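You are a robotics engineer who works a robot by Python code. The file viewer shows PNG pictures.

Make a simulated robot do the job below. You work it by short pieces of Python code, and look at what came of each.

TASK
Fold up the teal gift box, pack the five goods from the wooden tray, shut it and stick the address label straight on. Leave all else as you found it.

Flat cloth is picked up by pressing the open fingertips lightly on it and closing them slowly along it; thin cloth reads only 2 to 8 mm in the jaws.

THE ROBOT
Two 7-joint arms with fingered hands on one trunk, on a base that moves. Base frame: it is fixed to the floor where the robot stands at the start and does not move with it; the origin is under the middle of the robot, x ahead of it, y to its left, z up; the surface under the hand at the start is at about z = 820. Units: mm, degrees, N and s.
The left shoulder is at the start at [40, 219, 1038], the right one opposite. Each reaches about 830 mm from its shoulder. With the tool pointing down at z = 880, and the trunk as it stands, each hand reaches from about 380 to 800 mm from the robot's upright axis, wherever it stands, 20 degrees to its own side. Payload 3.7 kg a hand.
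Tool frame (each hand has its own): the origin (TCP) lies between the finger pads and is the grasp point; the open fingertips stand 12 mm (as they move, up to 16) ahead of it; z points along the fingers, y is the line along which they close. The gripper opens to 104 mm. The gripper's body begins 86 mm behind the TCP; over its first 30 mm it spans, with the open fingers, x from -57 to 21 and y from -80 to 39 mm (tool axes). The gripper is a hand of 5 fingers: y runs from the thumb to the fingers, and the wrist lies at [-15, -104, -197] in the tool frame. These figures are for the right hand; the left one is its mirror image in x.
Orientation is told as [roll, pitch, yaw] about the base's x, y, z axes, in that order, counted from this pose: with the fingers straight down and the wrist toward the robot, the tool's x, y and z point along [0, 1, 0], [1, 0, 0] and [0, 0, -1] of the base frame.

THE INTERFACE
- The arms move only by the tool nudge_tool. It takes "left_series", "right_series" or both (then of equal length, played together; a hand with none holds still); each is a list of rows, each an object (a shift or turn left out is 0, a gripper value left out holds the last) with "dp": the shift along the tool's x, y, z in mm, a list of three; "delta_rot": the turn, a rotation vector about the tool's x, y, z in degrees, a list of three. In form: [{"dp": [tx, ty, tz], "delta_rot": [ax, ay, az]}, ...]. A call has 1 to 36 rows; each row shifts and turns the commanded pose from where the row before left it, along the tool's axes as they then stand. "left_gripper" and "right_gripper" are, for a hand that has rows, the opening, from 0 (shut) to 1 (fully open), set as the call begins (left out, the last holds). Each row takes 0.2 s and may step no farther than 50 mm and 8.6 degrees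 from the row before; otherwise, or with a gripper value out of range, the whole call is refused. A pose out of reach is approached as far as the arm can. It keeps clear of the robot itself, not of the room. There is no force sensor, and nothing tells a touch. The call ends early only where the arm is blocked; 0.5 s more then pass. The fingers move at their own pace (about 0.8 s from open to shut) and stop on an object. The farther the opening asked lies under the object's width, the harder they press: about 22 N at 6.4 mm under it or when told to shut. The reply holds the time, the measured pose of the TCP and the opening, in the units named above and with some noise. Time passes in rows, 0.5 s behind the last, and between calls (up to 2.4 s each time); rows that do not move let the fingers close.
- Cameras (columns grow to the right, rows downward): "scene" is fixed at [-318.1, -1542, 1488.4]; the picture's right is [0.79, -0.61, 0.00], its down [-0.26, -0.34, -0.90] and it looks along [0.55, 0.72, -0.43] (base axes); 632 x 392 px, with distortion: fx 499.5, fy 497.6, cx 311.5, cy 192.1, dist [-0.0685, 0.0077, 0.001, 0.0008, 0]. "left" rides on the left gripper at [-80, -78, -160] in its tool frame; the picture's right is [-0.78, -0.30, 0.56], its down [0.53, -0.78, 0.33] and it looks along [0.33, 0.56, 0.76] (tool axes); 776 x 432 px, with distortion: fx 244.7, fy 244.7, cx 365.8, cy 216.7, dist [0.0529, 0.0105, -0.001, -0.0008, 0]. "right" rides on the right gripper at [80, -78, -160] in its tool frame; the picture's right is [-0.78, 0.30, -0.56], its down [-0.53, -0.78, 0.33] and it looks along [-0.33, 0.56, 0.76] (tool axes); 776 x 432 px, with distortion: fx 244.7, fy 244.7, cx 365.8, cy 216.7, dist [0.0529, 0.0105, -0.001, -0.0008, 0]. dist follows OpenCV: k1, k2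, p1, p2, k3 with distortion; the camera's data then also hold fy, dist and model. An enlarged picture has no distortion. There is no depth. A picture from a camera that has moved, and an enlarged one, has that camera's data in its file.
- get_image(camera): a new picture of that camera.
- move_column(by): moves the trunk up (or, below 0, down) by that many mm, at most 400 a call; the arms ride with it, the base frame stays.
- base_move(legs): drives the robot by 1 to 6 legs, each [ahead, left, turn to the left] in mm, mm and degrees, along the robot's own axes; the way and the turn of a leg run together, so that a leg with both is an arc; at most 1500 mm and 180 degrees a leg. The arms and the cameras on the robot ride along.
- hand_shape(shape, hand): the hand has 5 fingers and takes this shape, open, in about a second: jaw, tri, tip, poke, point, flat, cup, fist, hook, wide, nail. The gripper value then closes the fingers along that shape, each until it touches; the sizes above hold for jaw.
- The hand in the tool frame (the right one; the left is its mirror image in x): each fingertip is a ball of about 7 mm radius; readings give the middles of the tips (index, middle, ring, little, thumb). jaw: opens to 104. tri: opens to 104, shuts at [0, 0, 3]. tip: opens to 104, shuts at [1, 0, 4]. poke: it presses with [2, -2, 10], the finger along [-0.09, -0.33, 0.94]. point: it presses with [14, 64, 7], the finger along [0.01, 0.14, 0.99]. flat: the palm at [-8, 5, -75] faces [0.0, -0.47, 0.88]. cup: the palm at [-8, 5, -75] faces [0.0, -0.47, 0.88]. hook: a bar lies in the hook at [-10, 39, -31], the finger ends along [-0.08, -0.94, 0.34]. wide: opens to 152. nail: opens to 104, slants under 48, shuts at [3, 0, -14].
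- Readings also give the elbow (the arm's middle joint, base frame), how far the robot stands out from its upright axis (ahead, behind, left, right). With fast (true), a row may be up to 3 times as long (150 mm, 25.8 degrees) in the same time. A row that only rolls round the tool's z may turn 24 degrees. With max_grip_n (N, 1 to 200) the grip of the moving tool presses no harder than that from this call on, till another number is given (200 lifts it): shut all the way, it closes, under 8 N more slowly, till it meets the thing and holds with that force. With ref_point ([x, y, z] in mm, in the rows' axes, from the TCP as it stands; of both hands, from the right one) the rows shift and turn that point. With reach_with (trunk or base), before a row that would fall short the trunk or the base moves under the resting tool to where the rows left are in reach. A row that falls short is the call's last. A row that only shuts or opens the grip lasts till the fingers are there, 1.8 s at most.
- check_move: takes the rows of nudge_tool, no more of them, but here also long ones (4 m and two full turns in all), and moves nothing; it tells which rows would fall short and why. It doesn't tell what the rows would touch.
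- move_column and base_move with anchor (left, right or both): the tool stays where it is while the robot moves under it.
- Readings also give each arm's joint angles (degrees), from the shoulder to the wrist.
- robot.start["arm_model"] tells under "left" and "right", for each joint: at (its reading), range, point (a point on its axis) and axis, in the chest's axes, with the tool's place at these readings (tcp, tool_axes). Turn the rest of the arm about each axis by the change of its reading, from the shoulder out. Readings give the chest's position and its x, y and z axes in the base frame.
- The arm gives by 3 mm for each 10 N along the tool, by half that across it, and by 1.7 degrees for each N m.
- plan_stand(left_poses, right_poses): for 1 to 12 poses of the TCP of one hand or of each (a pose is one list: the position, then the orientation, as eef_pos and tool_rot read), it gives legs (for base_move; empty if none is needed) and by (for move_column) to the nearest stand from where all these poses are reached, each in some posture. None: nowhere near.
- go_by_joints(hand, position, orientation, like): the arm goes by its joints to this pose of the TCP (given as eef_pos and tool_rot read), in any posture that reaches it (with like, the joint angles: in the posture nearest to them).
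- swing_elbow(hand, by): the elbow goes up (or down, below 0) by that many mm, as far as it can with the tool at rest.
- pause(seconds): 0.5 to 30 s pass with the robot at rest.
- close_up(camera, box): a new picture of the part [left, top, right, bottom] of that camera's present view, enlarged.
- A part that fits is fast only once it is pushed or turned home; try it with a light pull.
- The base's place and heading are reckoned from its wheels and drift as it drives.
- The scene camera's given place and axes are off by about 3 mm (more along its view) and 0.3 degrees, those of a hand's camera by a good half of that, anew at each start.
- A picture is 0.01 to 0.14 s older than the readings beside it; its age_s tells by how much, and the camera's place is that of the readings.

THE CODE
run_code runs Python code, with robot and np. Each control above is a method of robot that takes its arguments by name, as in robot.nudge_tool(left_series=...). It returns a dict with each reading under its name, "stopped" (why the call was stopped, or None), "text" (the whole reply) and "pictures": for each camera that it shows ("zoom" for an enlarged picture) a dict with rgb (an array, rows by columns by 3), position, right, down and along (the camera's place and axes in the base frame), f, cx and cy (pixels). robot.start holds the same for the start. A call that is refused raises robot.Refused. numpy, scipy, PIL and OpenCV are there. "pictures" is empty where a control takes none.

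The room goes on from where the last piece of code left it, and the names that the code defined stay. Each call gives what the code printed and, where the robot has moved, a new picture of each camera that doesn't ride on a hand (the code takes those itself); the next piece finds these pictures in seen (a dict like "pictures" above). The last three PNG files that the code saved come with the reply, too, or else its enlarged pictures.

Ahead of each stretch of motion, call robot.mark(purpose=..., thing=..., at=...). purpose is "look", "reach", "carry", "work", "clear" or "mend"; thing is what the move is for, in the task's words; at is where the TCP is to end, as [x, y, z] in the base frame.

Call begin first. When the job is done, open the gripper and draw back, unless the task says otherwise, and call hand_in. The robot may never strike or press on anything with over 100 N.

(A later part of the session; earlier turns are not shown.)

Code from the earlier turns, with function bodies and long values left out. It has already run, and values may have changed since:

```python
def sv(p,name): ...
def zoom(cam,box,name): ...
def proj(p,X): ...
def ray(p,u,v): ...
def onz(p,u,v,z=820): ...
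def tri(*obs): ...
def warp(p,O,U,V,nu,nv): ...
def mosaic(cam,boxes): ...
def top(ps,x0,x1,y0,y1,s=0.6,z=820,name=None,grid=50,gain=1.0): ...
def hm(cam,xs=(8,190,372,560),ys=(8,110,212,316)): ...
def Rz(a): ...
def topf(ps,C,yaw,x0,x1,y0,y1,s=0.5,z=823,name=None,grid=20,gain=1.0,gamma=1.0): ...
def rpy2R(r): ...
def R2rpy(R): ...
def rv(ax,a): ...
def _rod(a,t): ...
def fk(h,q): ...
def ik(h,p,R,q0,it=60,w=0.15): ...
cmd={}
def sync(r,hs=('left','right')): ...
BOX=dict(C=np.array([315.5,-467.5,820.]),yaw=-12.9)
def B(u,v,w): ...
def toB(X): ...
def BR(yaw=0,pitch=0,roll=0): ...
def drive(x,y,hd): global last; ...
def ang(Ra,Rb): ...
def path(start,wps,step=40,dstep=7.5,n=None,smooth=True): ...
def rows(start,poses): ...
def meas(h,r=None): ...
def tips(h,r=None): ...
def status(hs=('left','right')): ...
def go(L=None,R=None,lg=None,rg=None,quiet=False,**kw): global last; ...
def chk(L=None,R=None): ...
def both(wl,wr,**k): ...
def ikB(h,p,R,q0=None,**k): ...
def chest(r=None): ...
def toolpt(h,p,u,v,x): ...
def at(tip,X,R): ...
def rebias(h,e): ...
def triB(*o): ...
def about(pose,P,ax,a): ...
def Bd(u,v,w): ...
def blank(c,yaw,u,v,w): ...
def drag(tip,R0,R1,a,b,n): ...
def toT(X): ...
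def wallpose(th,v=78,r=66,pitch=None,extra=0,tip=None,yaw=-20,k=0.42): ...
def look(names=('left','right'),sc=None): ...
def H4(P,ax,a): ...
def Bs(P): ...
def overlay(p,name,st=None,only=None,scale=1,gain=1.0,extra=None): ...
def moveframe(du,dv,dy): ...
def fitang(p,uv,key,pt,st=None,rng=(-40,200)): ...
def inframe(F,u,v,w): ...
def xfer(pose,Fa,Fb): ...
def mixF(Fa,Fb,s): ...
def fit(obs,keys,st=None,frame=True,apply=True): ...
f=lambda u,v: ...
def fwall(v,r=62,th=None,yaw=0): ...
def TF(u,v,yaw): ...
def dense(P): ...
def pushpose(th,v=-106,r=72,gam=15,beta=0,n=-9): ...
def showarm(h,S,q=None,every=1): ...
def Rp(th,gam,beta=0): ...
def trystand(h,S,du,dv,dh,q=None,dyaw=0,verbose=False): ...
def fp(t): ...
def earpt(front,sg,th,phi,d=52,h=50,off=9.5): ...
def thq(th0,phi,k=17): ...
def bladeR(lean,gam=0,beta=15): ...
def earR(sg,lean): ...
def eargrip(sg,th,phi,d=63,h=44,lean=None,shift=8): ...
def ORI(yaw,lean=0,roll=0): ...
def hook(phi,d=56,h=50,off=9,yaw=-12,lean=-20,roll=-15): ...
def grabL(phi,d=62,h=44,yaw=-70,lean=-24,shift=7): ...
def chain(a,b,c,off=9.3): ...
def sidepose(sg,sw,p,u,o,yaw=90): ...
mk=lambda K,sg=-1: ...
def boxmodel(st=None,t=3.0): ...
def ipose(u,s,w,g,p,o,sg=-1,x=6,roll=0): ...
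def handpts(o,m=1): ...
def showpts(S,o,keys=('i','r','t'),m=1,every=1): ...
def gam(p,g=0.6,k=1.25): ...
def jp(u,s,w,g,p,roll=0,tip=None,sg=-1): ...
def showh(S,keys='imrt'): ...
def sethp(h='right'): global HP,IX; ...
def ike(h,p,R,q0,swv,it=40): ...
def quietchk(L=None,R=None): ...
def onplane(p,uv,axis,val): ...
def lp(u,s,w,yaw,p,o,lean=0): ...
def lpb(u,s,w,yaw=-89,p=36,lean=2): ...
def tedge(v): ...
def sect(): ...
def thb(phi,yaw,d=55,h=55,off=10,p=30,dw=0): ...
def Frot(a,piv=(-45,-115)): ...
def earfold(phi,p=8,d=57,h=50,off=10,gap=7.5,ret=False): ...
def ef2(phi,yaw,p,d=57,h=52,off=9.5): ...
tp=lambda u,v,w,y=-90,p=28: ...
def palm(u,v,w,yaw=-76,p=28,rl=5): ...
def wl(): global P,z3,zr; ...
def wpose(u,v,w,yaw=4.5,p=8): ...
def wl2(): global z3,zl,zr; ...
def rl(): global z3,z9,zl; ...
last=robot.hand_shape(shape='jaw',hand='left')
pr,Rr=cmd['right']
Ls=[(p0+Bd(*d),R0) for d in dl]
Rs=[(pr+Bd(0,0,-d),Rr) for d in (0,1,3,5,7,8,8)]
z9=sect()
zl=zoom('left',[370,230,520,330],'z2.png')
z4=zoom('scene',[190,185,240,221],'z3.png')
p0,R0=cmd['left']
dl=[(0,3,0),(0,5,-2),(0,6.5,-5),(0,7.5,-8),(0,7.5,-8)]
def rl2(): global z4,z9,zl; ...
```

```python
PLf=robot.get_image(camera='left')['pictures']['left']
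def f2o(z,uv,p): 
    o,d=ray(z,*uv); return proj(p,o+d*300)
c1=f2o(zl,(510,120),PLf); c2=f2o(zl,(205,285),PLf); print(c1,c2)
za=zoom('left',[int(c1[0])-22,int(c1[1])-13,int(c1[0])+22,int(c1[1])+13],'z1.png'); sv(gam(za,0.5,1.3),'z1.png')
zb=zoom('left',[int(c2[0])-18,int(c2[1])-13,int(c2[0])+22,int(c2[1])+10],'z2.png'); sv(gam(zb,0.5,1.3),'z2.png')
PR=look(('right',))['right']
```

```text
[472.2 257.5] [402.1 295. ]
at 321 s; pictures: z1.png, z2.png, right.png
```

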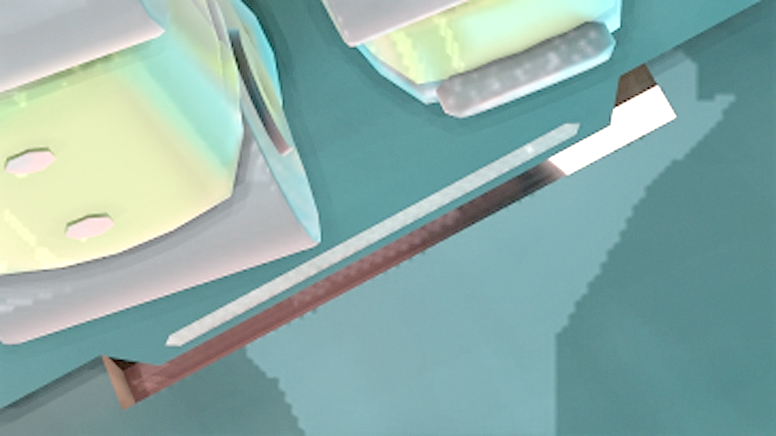

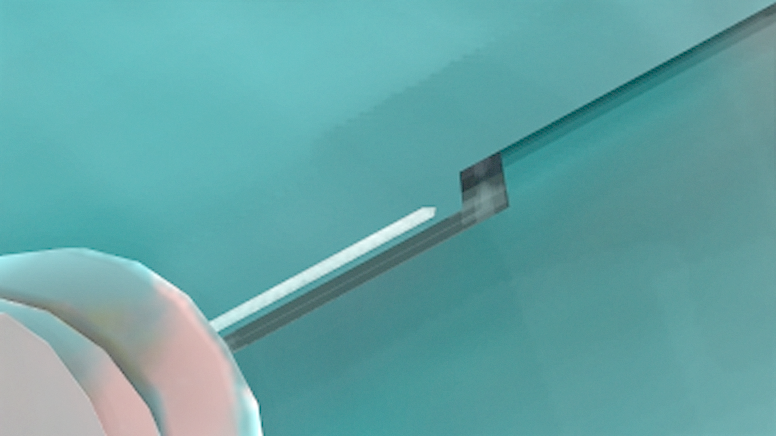

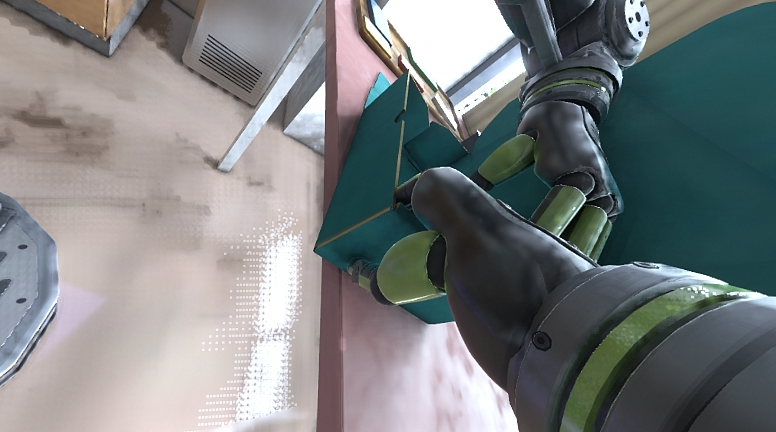

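```python
for n,uv in [('slot near b',(124,409)),('slot near f',(676,118)),('tab b',(160,365)),('tab f',(610,123)),('shoulder b',(104,355)),('shoulder f',(645,65)),('nub b',(168,343)),('nub f',(578,127))]:
    o,d=ray(za,*uv); d=d@Rz(BOX['yaw']); print(n,onplane(za,uv,2,3).round(2),'elev',np.degrees(np.arctan2(-d[2],abs(d[1]))).round(1))
for n,uv in [('slot near',(235,349)),('slot near f',(509,207)),('tab b',(225,337)),('tab f',(462,212)),('shoulder',(460,172)),('shoulder f',(500,152))]:
    o,d=ray(zb,*uv); d=d@Rz(BOX['yaw']); print(n,onplane(zb,uv,2,3).round(2),'elev',np.degrees(np.arctan2(-d[2],abs(d[1]))).round(1))
for n,uv in [('wall',(395,254)),('strip in bot',(461,297)),('strip in top',(504,205)),('strip out bot',(478,316)),('strip out top',(536,201))]:
    print(n,onplane(z9,uv,0,-80.5 if n=='wall' else -76).round(1))
```

```text
slot near b [ -20.7 -114.7    3. ] elev 50.3
slot near f [ -53.8 -117.     3. ] elev 49.9
tab b [ -23.4 -116.5    3. ] elev 50.0
tab f [ -50.6 -118.6    3. ] elev 49.6
shoulder b [ -20.5 -118.7    3. ] elev 49.6
shoulder f [ -53.5 -121.1    3. ] elev 49.2
nub b [ -24.2 -117.6    3. ] elev 49.8
nub f [ -49.  -119.2    3. ] elev 49.5
slot near [  51.3 -109.6    3. ] elev 51.2
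slot near f [  30.2 -111.     3. ] elev 51.0
tab b [  52.1 -110.8    3. ] elev 51.0
tab f [  33.6 -112.     3. ] elev 50.8
shoulder [  33.4 -114.9    3. ] elev 50.3
shoulder f [  30.4 -115.     3. ] elev 50.3
wall [ -80.5 -126.9   87. ]
strip in bot [ -76.  -125.    86.4]
strip in top [ -76.  -120.3   88. ]
strip out bot [ -76.  -126.8   87.6]
strip out top [ -76.  -121.2   89.8]
at 321 s; pictures: none, as the robot has not moved
```

```python
p0,R0=cmd['left']; print(toB(p0))
R1=BR(-80,-22)
R1=Rz(BOX['yaw'])@rv([0,1,0],-1)@rpy2R([0,-22,-80])
tipI=np.array([-6,33,3.5])
Ls=[(p0+Bd(0,-3,10),R0),(p0+Bd(0,-6,21),R0),at(tipI,B(11,-112,97),R1)]
print([toB(p_+R_@tipI).round(1) for p_,R_ in Ls])
go(L=Ls); print(np.array(last['left_fingertips'])[:3]); status(('right',))
z7=zoom('left',[335,190,425,255],'z2.png'); sv(gam(z7,0.6,1.3),'z2.png')
z4=zoom('scene',[190,185,240,221],'z3.png')
z9=sect()
```

```text
[ 13.7 -79.2  61.5]
[array([  10.8, -114.6,   80.5]), array([  10.8, -117.6,   91.5]), array([  11., -112.,   97.])]
left B [ 11.8 -82.3  88.4] err [ 0.3 -2.8  0.5] rpy [  1.1 -22.4 -80.1] aerr 0.4 w 49.5 q [ 53.  19. -51.  68. 103. -72. -72.]
   index [  11.2 -114.7   97.1] mid [  27.5 -109.5   96.7] thumb [  7.1 -52.4  72.7] | tool [-6.2, 32.7, 4.0] [0.4, -34.0, 3.0]
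[[-6.2 32.7  4. ]
 [10.7 30.4  3.8]
 [27.2 34.4  0.7]]
right B [ -46.5 -126.    26.6] err [2.5 2.  4.6] rpy [ -8.3 -10.4  92.3] aerr 0.5 w 11.6 q [ 101.   25. -144.  110.  151.   16.  -65.]
   index [ -52.  -111.5   25.2] mid [ -35.5 -110.3   29.5] thumb [ -46.  -130.2   24.3] | tool [5.5, 14.2, 3.3] [-0.1, -4.6, 1.5]
at 323 s; pictures: scene, z2.png, z3.png, z1.png
```

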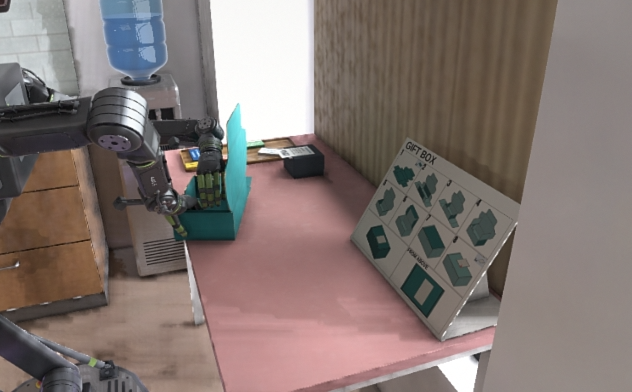

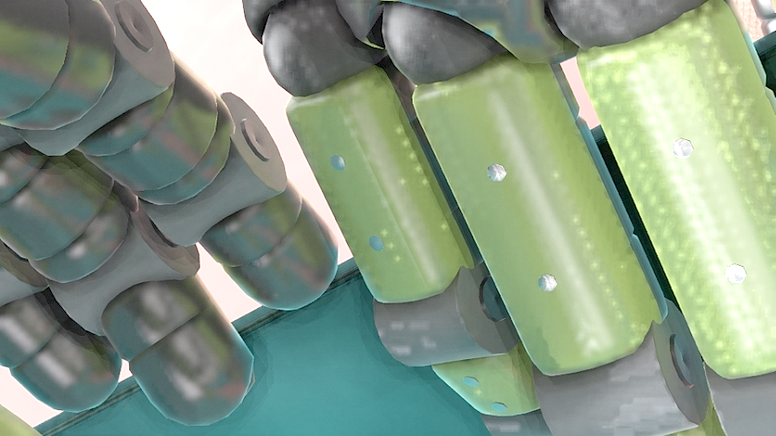

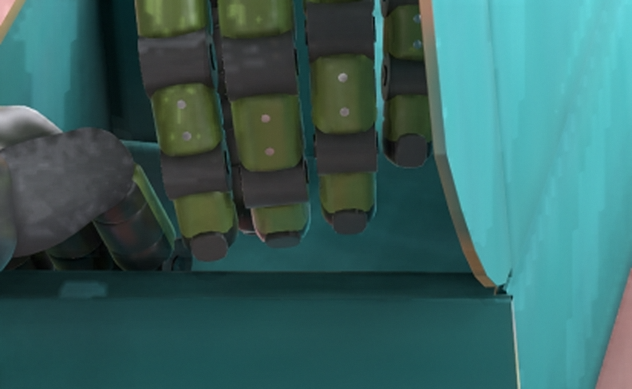

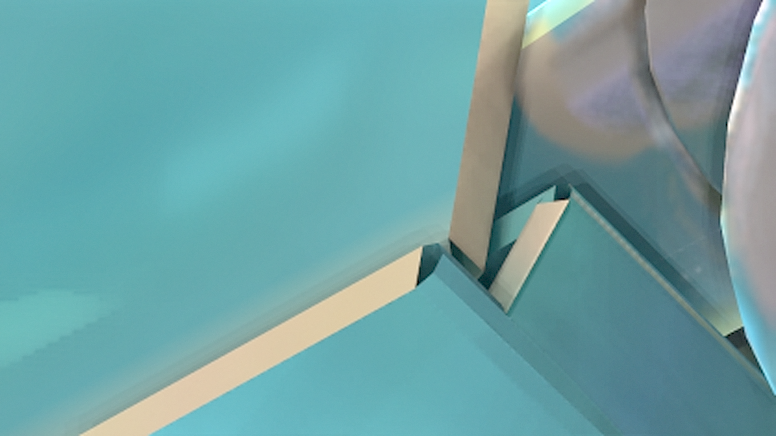

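```python
oL=0.54; bL=np.array([0.5,-2.8,0.5])
Ls=[lpb(11,116,99,-82,26,1),lpb(11,118.5,97,-84,30,1),lpb(11,118.5,95,-84,30,1)]
print(quietchk(L=Ls+[lpb(11,114,74,-84,30,1)]))
robot.mark(purpose='work',thing='top of the right side wall of the gift box',at=lpb(11,114,76,-84,30,1)[0].round().tolist())
go(L=Ls,lg=oL); print(np.array(last['left_fingertips'])[:3])
z7=zoom('left',[335,180,425,245],'z2.png'); sv(gam(z7,0.6,1.3),'z2.png')
z4=zoom('scene',[190,185,240,221],'z3.png')
```

```text
every row is in reach
left B [ 15.3 -84.8  81.1] err [ 2.  -1.7  1.1] rpy [  1.1 -30.4 -84.2] aerr 0.4 w 55.5 q [ 52.  15. -47.  58. 110. -78. -84.]
   index [  12.6 -118.1   95. ] mid [  29.6 -115.9   95. ] thumb [ 11.7 -54.9  60.3] | tool [-6.1, 35.4, 4.5] [-0.6, -36.5, 2.7]
[[-6.1 35.4  4.5]
 [11.  35.   4.6]
 [27.9 36.3 -0.1]]
at 324 s; pictures: scene, z2.png, z3.png
```

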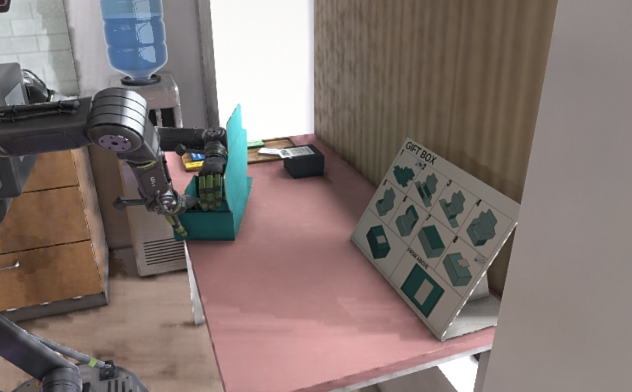

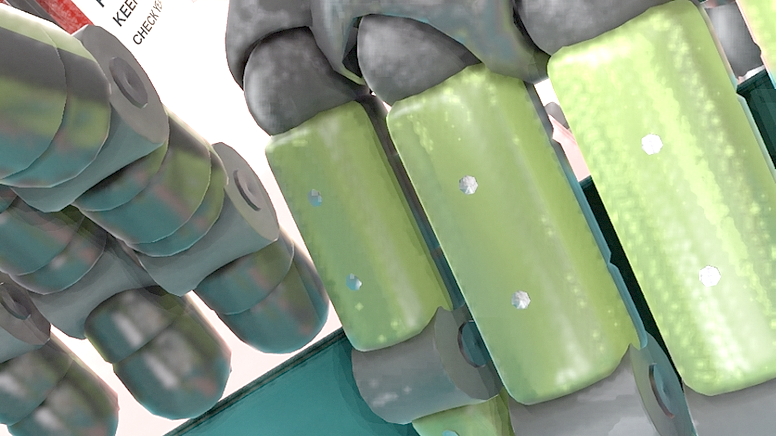

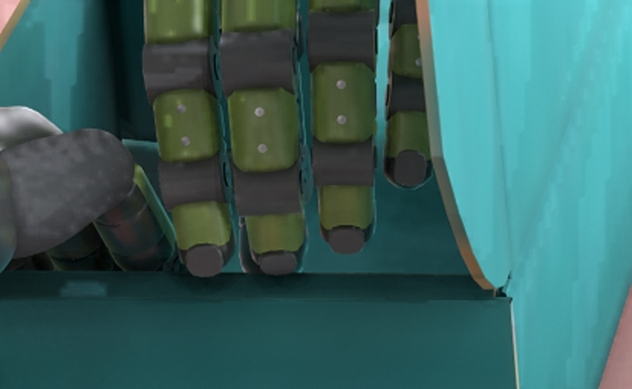

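```python
p0,R0=cmd['left']
dl=[(0,2,-3),(0,3.5,-7),(0,5,-11),(0,6.3,-15),(0,7.5,-19),(0,7.5,-19)]
go(L=[(p0+Bd(*d),R0) for d in dl]); print(np.array(last['left_fingertips'])[:3]); status(('right',))
rl2()
```

```text
left B [ 15.8 -79.9  74.4] err [ 2.4 -4.3 13.4] rpy [  2.1 -32.3 -85.1] aerr 2.3 w 59.5 q [ 51.  14. -46.  54. 111. -79. -89.]
   index [  12.5 -114.    91.3] mid [  29.9 -115.3   92.4] thumb [ 12.8 -50.7  52.6] | tool [-6.3, 37.5, 3.5] [-0.6, -36.5, 2.7]
[[-6.3 37.5  3.5]
 [10.9 40.4  4.7]
 [27.9 36.3 -0.1]]
right B [ -46.6 -126.2   26.3] err [2.4 1.8 4.3] rpy [ -8.3 -10.3  92. ] aerr 0.4 w 12.1 q [ 101.   25. -144.  109.  151.   16.  -65.]
   index [ -52.  -111.7   24.8] mid [ -35.5 -110.5   29.1] thumb [ -45.9 -131.6   23.9] | tool [5.5, 14.2, 3.3] [-0.3, -5.8, 1.4]
at 325 s; pictures: scene, z1.png, z2.png, z3.png
```

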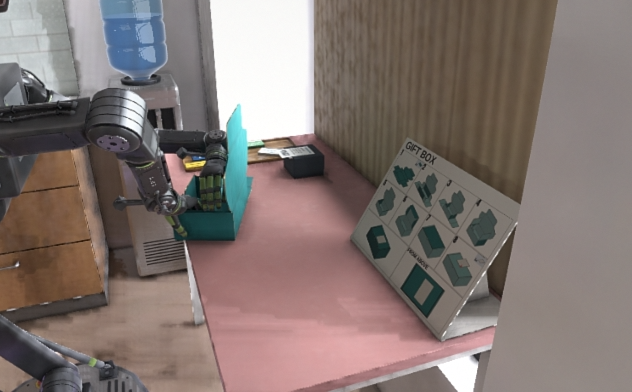

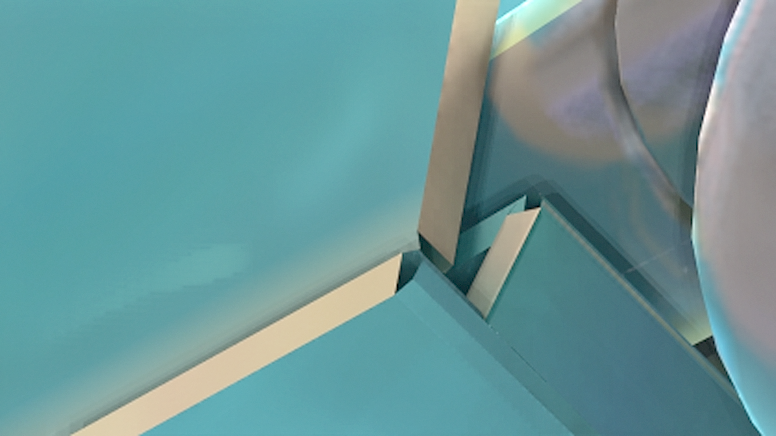

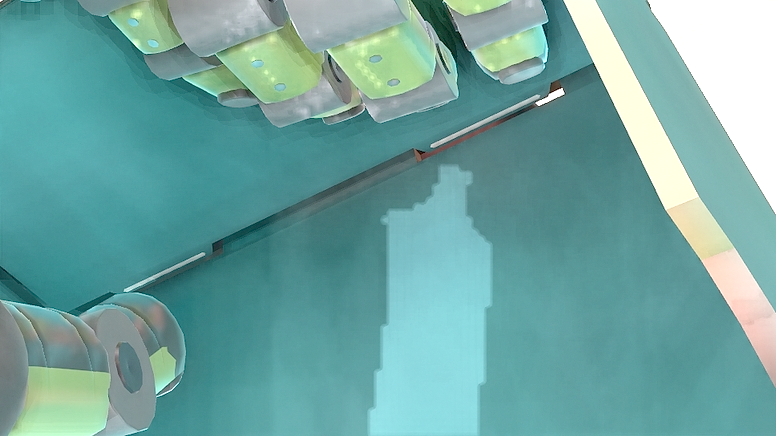

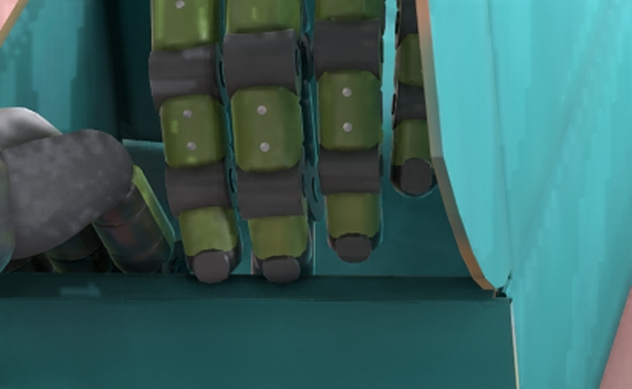

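```python
p0,R0=cmd['left']
dl=[(0,0.5,-3.5),(0,1,-7),(0,1,-7)]
go(L=[(p0+Bd(*d),R0) for d in dl]); print(np.array(last['left_fingertips'])[:3]); status(('right',))
rl2()
```

```text
left B [ 15.1 -80.2  72.5] err [ 1.8 -5.6 18.5] rpy [  2.2 -33.4 -85.3] aerr 3.4 w 59.1 q [ 51.  14. -46.  52. 112. -80. -90.]
   index [  10.6 -113.8   88.9] mid [  28.9 -113.7   91.5] thumb [ 12.3 -51.4  50.1] | tool [-7.4, 36.7, 4.3] [-0.6, -36.5, 2.7]
[[-7.4 36.7  4.3]
 [10.9 39.3  3.6]
 [27.9 36.3 -0.1]]
right B [ -46.  -125.2   25.8] err [3.  2.8 3.8] rpy [ -8.2 -10.1  92.1] aerr 0.2 w 11.5 q [ 101.   25. -144.  109.  151.   16.  -65.]
   index [ -51.5 -110.7   24.3] mid [ -35.6 -108.2   27.1] thumb [ -44.5 -130.5   22.9] | tool [5.5, 14.2, 3.3] [-1.1, -5.7, 2.1]
at 327 s; pictures: scene, z1.png, z2.png, z3.png
```

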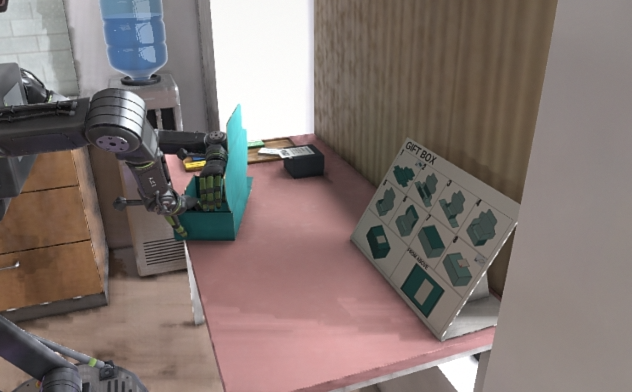

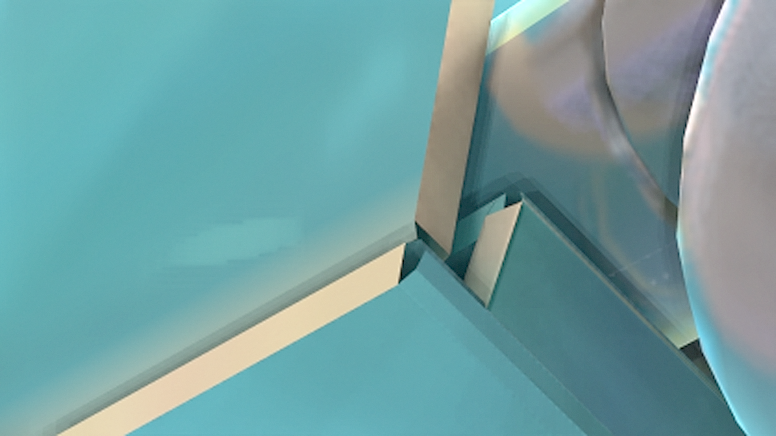

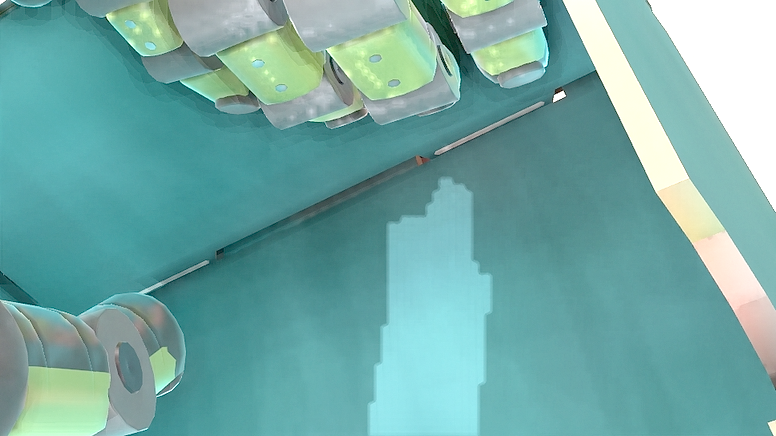

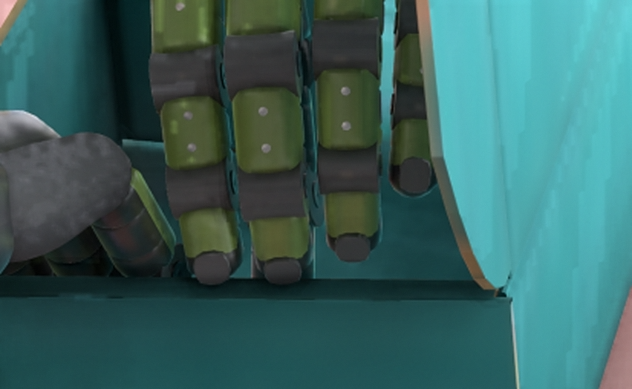

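```python
p0,R0=cmd['left']; pr,Rr=cmd['right']
dl=[(0,-0.7,-2),(0,-1.5,-4),(0,-1.5,-4),(0,-1.5,-4)]
go(L=[(p0+Bd(*d),R0) for d in dl],R=[(pr+Bd(0,0,-d),Rr) for d in (1.5,3,3,3)]); print(np.array(last['left_fingertips'])[:3])
rl2()
```

```text
left B [ 16.  -80.9  74.2] err [ 2.6 -4.8 24.2] rpy [  2.5 -33.7 -85.5] aerr 3.8 w 56.3 q [ 51.  13. -45.  52. 112. -80. -90.]
   index [  12.1 -112.    89.5] mid [  29.6 -112.6   92. ] thumb [ 13.2 -52.2  51.7] | tool [-6.4, 34.0, 4.0] [-0.6, -36.5, 2.7]
right B [ -45.8 -125.9   23.9] err [3.2 2.1 4.9] rpy [ -8.5 -10.5  92.1] aerr 0.7 w 11.6 q [ 100.   25. -144.  109.  150.   16.  -65.]
   index [ -51.2 -111.4   22.5] mid [ -35.1 -111.2   27. ] thumb [ -44.2 -131.1   21. ] | tool [5.5, 14.2, 3.3] [-1.1, -5.7, 2.1]
[[-6.4 34.   4. ]
 [11.  37.   3.8]
 [27.9 36.3 -0.1]]
at 328 s; pictures: scene, z1.png, z2.png, z3.png
```

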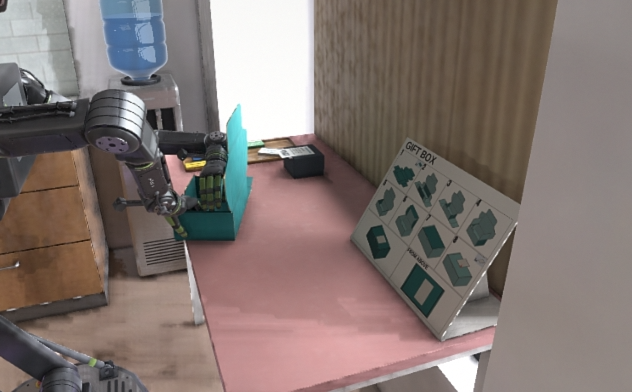

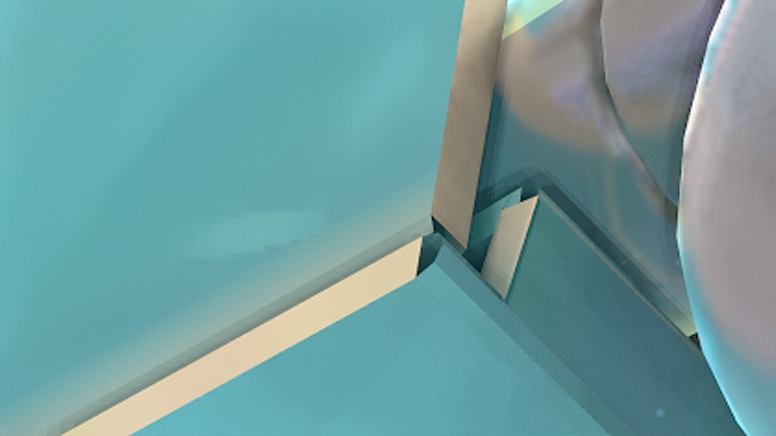

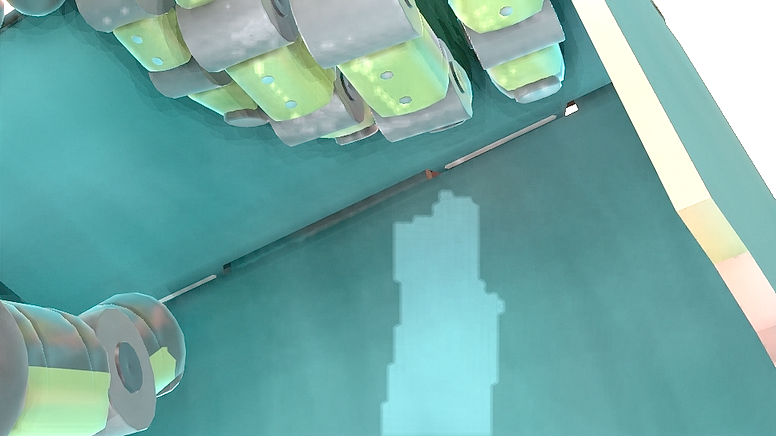

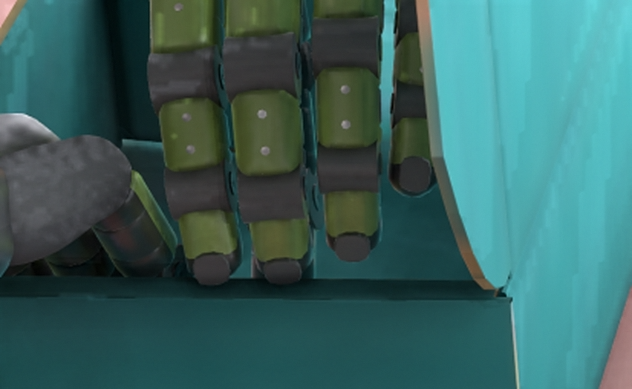

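```python
p0,R0=cmd['left']; pr,Rr=cmd['right']
go(L=[(p0+Bd(0,0,2),R0)]*5,R=[(pr+Bd(0,0,-0.5*i),Rr) for i in range(5)],rg=0.02,max_grip_n=200); print(np.array(last['left_fingertips'])[:3])
rl2()
```

```text
left B [ 15.7 -83.2  75.5] err [ 2.3 -7.1 23.5] rpy [  2.5 -33.6 -85.7] aerr 3.7 w 55.8 q [ 51.  13. -45.  52. 112. -80. -90.]
   index [  11.8 -114.2   90.8] mid [  29.1 -114.7   92.5] thumb [ 13.1 -54.4  53. ] | tool [-6.4, 34.0, 4.0] [-0.6, -36.5, 2.7]
right B [ -45.6 -126.2   23.7] err [3.4 1.8 6.7] rpy [ -8.6 -10.4  92.3] aerr 0.7 w 10.4 q [ 100.   25. -144.  109.  150.   16.  -65.]
   index [ -51.2 -111.7   22.2] mid [ -34.6 -111.2   25. ] thumb [ -45.5 -128.9   20.6] | tool [5.5, 14.2, 3.3] [0.3, -3.2, 2.5]
[[-6.4 34.   4. ]
 [10.8 36.4  4.2]
 [27.9 36.3 -0.1]]
at 329 s; pictures: scene, z1.png, z2.png, z3.png
```

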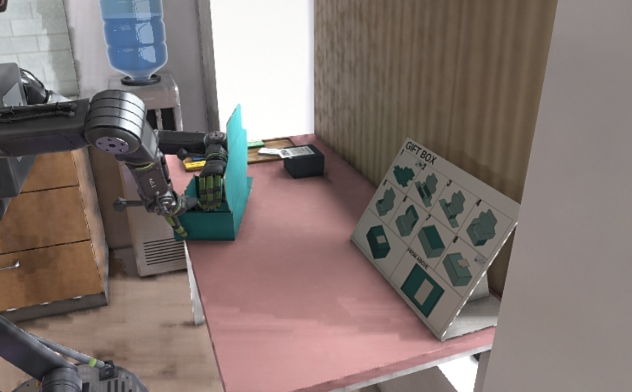

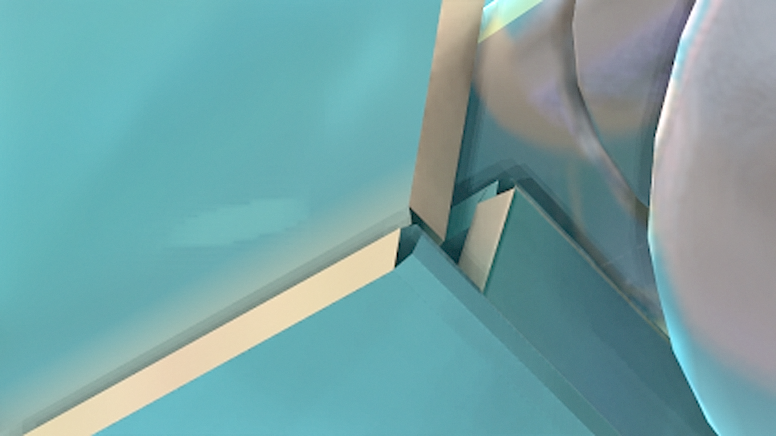

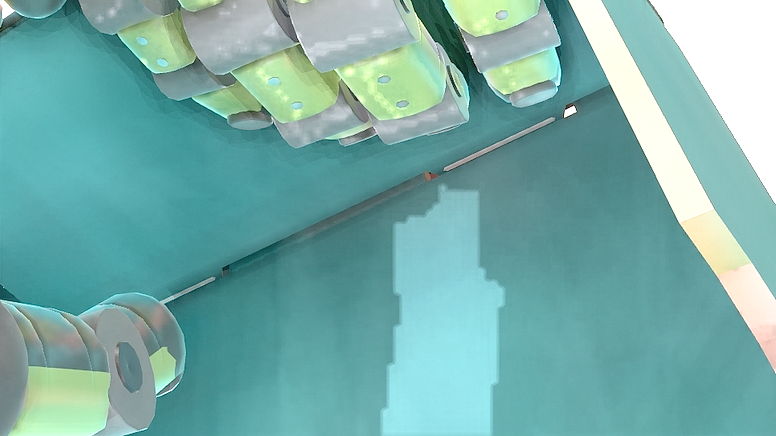

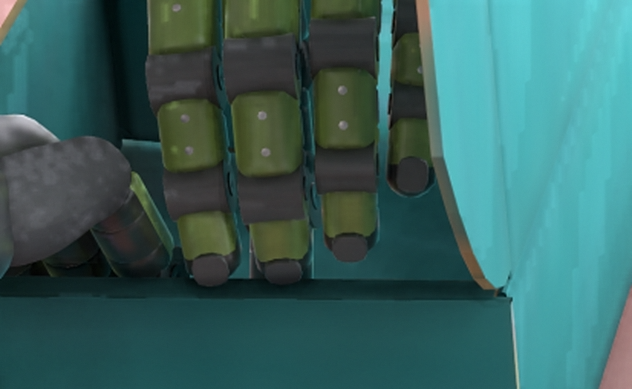

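```python
PLf=robot.get_image(camera='left')['pictures']['left']
c1=f2o(zl,(500,143),PLf); c2=f2o(zl,(200,285),PLf)
za=zoom('left',[int(c1[0])-22,int(c1[1])-13,int(c1[0])+22,int(c1[1])+13],'z2.png'); sv(gam(za,0.5,1.3),'z2.png')
zb=zoom('left',[int(c2[0])-18,int(c2[1])-13,int(c2[0])+22,int(c2[1])+10],'z3.png'); sv(gam(zb,0.5,1.3),'z3.png')
for n,uv in [('wall',(400,228)),('wall low',(20,435)),('strip in bot',(460,264)),('strip in top',(479,203)),('strip out bot',(484,292)),('strip out top',(515,186))]:
    print(n,onplane(z9,uv,0,-80.5 if n[:4]=='wall' else -76).round(1))
print(last['text'][:200])
```

```text
wall [ -80.5 -125.9   87.1]
wall low [ -80.5 -126.    66.2]
strip in bot [ -76.  -123.2   86.1]
strip in top [ -76.  -119.7   86.7]
strip out bot [ -76.  -125.9   87.7]
strip out top [ -76.  -119.9   88.5]
t: 329.2
left_eef_pos: [169.2, -446.6, 895.5]
left_tool_rot: [2.5, -33.6, -124.3]
left_width: 55.8
left_shape: jaw
left_fingertips: [[-6.4, 34.0, 4.0], [10.8, 36.4, 4.2], [27.9, 36.3, -0.1], [43.4, 37
at 329 s; pictures: z2.png, z3.png
```

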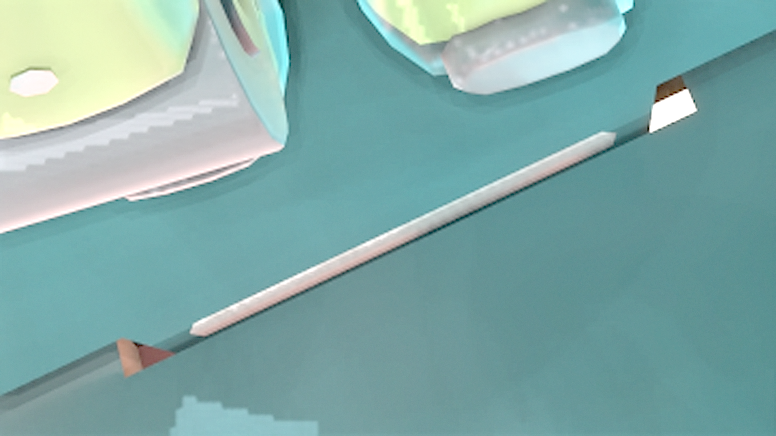

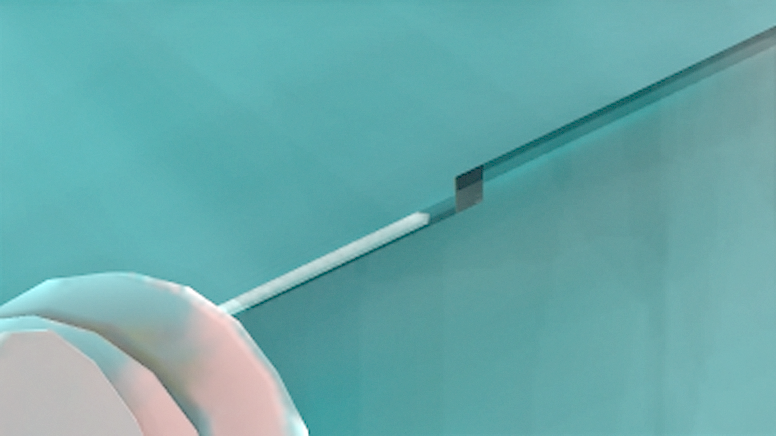

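```python
for n,uv in [('slot near b',(128,376)),('slot near f',(696,111)),('shoulder b',(118,340)),('shoulder f',(681,75)),('nub b',(192,331)),('nub f',(614,136))]:
    o,d=ray(za,*uv); d=d@Rz(BOX['yaw']); print(n,onplane(za,uv,2,3).round(2),'elev',np.degrees(np.arctan2(-d[2],abs(d[1]))).round(1))
```

```text
slot near b [ -18.1 -116.1    3. ] elev 41.9
slot near f [ -51.1 -116.3    3. ] elev 41.9
shoulder b [ -18.1 -119.     3. ] elev 41.4
shoulder f [ -51.1 -119.2    3. ] elev 41.4
nub b [ -22.3 -117.2    3. ] elev 41.7
nub f [ -46.9 -117.1    3. ] elev 41.7
at 329 s; pictures: none, as the robot has not moved
```

```python
p0,R0=cmd['left']; pr,Rr=cmd['right']
robot.mark(purpose='work',thing='tabs of the right side wall (check that they hold)',at=(p0+Bd(0,-4,27)).round().tolist())
go(L=[(p0+Bd(0,-2,12),R0),(p0+Bd(0,-4,22),R0),(p0+Bd(0,-4,27),R0)],R=[(pr+Bd(0,1.5*i,2.3*i),Rr) for i in (1,2,3)],rg=0.2,quiet=True)
last=robot.pause(seconds=1.0); status(); print(np.array(last['right_fingertips']))
rl2()
```

```text
left B [ 14.9 -81.5  79.8] err [ 1.5 -1.4  0.8] rpy [  1.  -30.3 -84.2] aerr 0.4 w 55.7 q [ 51.  15. -46.  58. 109. -78. -84.]
   index [  12.  -114.2   93.6] mid [  29.2 -112.7   94.6] thumb [ 11.3 -51.6  59. ] | tool [-6.2, 34.8, 4.3] [-0.6, -36.5, 2.7]
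right B [ -47.  -123.1   23.8] err [ 2.   0.4 -0.1] rpy [ -7.9 -10.1  91.9] aerr 0.2 w 19.9 q [ 101.   24. -145.  110.  151.   16.  -65.]
   index [ -53.  -104.7   22.1] mid [ -35.3 -106.7   25.5] thumb [ -46.7 -137.4   19.2] | tool [6.0, 18.0, 4.1] [0.4, -14.9, 2.0]
[[  6.   18.    4.1]
 [-12.   16.    2.8]
 [-27.1  15.6  -0.9]
 [-43.   20.9 -11.4]
 [  0.4 -14.9   2. ]]
at 332 s; pictures: scene, z1.png, z2.png, z3.png
```

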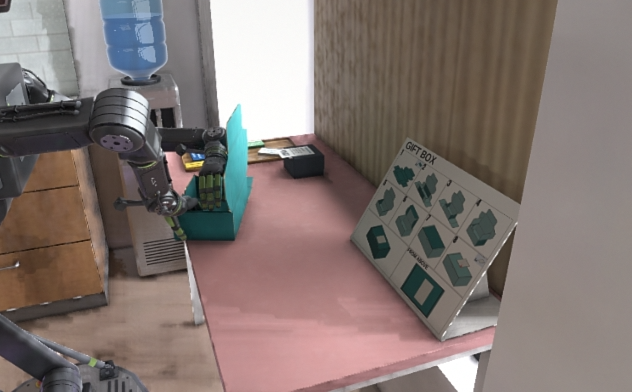

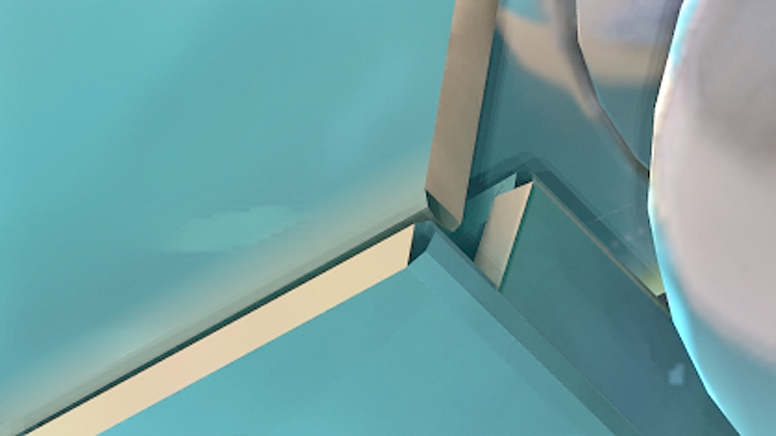

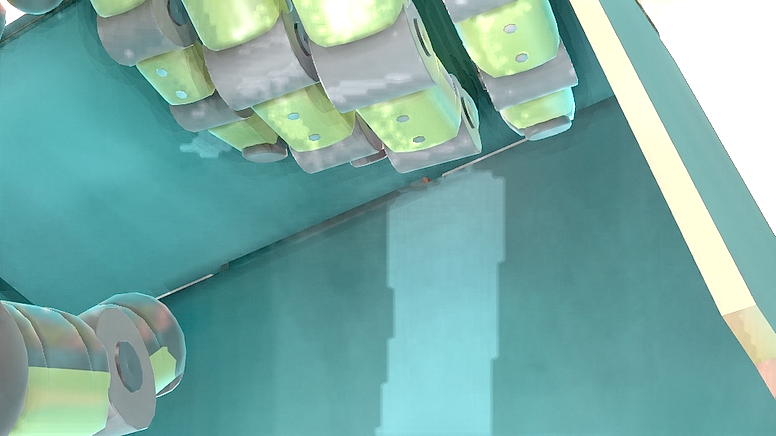

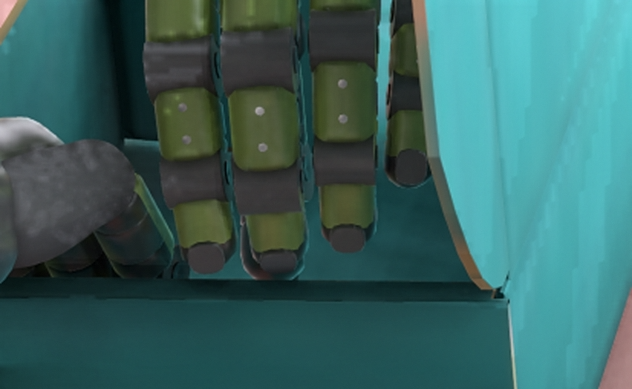

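```python
PLf=robot.get_image(camera='left')['pictures']['left']
c2=f2o(zl,(200,283),PLf)
zb=zoom('left',[int(c2[0])-18,int(c2[1])-13,int(c2[0])+22,int(c2[1])+10],'z3.png'); sv(gam(zb,0.5,1.3),'z3.png')
zr=zoom('right',[280,60,500,330],'z1.png'); sv(gam(zr,0.6,1.2),'z1.png')
sv(gam(PLf,0.6,1.2),'left.png')
```

```text
at 332 s; pictures: z3.png, z1.png, left.png
```

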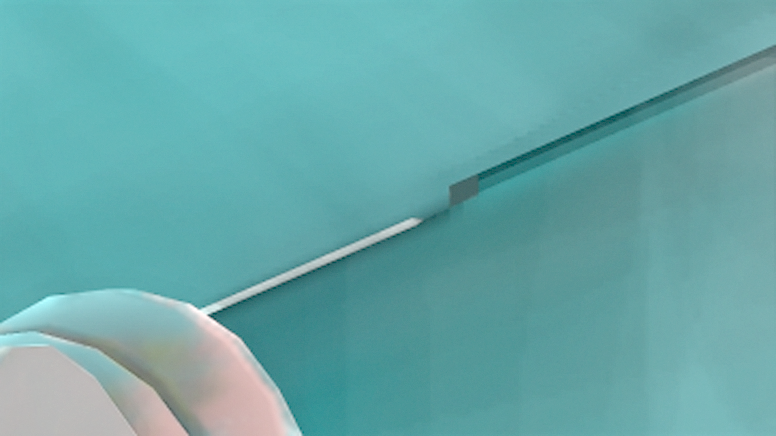

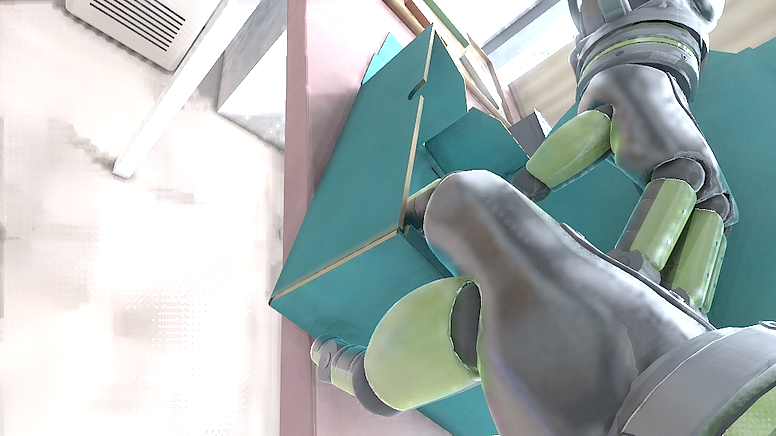

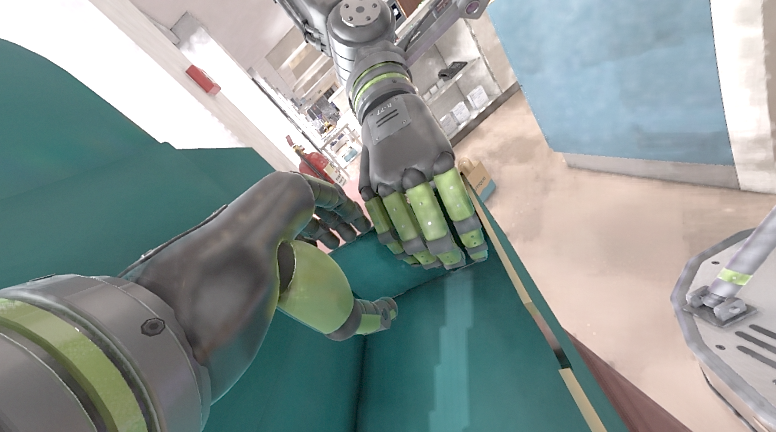

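```python
p0,R0=cmd['left']
robot.mark(purpose='work',thing='top of the right side wall of the gift box',at=(p0+Bd(0,1,-21)).round().tolist())
dl=[(0,-3,0),(0,-2.5,-4),(0,-1.5,-9),(0,-0.5,-14),(0,0.5,-18),(0,1.2,-21),(0,1.2,-21)]
go(L=[(p0+Bd(*d),R0) for d in dl]); print(np.array(last['left_fingertips'])[:3]); status(('right',))
def tabs():
    global z9,zb,z4,zl
    z9=sect(); zl=zoom('left',[370,230,520,330],'z6.png')
    PLf=robot.get_image(camera='left')['pictures']['left']; c2=proj(PLf,B(38,-112,3))
    zb=zoom('left',[int(c2[0])-20,int(c2[1])-13,int(c2[0])+20,int(c2[1])+10],'z2.png'); sv(gam(zb,0.5,1.3),'z2.png')
    z4=zoom('scene',[190,185,240,221],'z3.png')
tabs()
```

```text
left B [ 15.1 -80.6  73. ] err [ 1.7 -1.7 15. ] rpy [  2.1 -32.6 -84.9] aerr 2.6 w 59.8 q [ 51.  14. -47.  54. 112. -79. -89.]
   index [  12.2 -116.4   89.9] mid [  29.8 -115.    91. ] thumb [ 12.  -51.5  51. ] | tool [-6.2, 38.9, 4.6] [-0.6, -36.5, 2.7]
[[-6.2 38.9  4.6]
 [11.5 39.6  4.4]
 [27.9 36.3 -0.1]]
right B [ -46.7 -123.5   22.4] err [ 2.3  0.  -1.5] rpy [ -7.9 -10.1  91.9] aerr 0.2 w 19.9 q [ 101.   25. -144.  109.  151.   16.  -64.]
   index [ -52.7 -105.1   20.7] mid [ -34.9 -107.1   24.1] thumb [ -46.3 -137.8   17.8] | tool [6.0, 18.0, 4.1] [0.4, -14.9, 2.0]
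at 334 s; pictures: scene, z6.png, z2.png, z3.png
```

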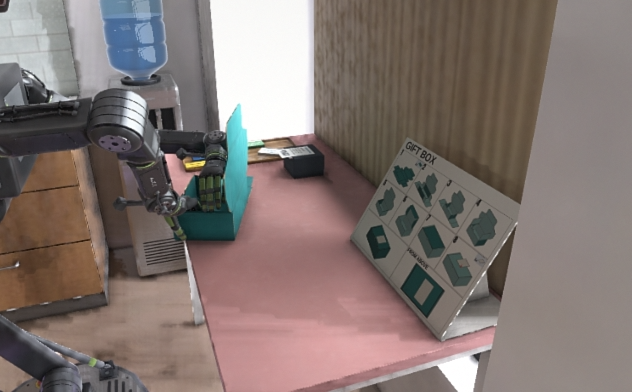

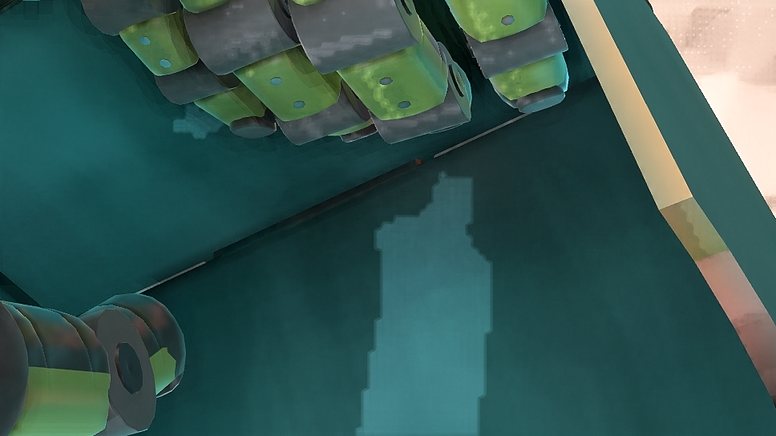

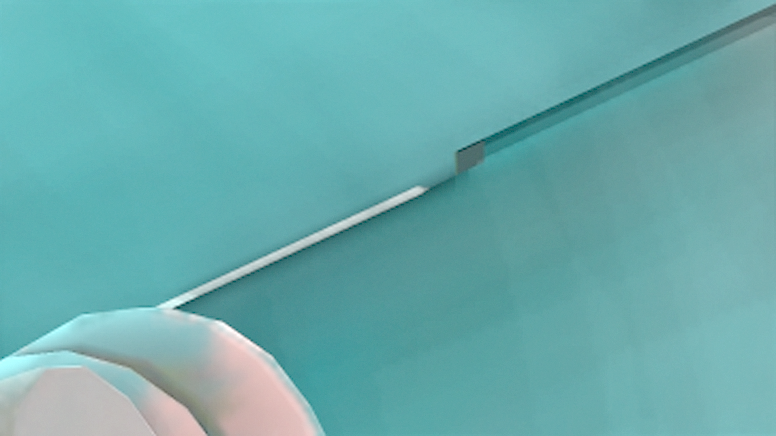

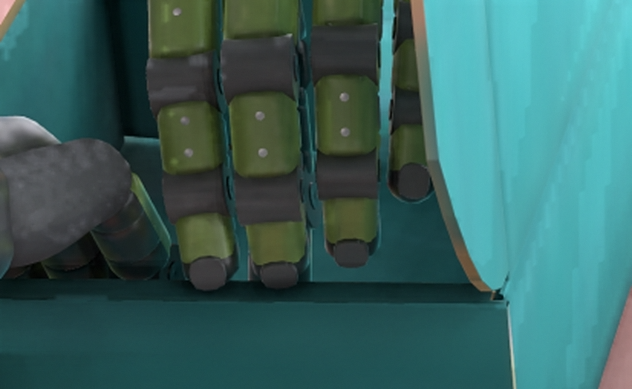

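```python
p0,R0=cmd['left']
go(L=[(p0+Bd(0,0.7,-3),R0),(p0+Bd(0,1.2,-5.5),R0),(p0+Bd(0,1.2,-5.5),R0)]); print(np.array(last['left_fingertips'])[:3])
tabs(); sv(gam(z9,0.6,1.2),'z1.png')
```

```text
left B [ 14.8 -81.9  73.2] err [ 1.4 -4.1 20.7] rpy [  2.4 -33.5 -85.5] aerr 3.6 w 57.8 q [ 51.  14. -46.  53. 112. -79. -90.]
   index [  11.6 -114.3   89.6] mid [  28.2 -114.    91.8] thumb [ 12.1 -53.1  50.8] | tool [-5.9, 35.8, 3.8] [-0.6, -36.5, 2.7]
[[-5.9 35.8  3.8]
 [10.7 37.9  3.2]
 [27.9 36.3 -0.1]]
at 335 s; pictures: scene, z2.png, z3.png, z1.png
```

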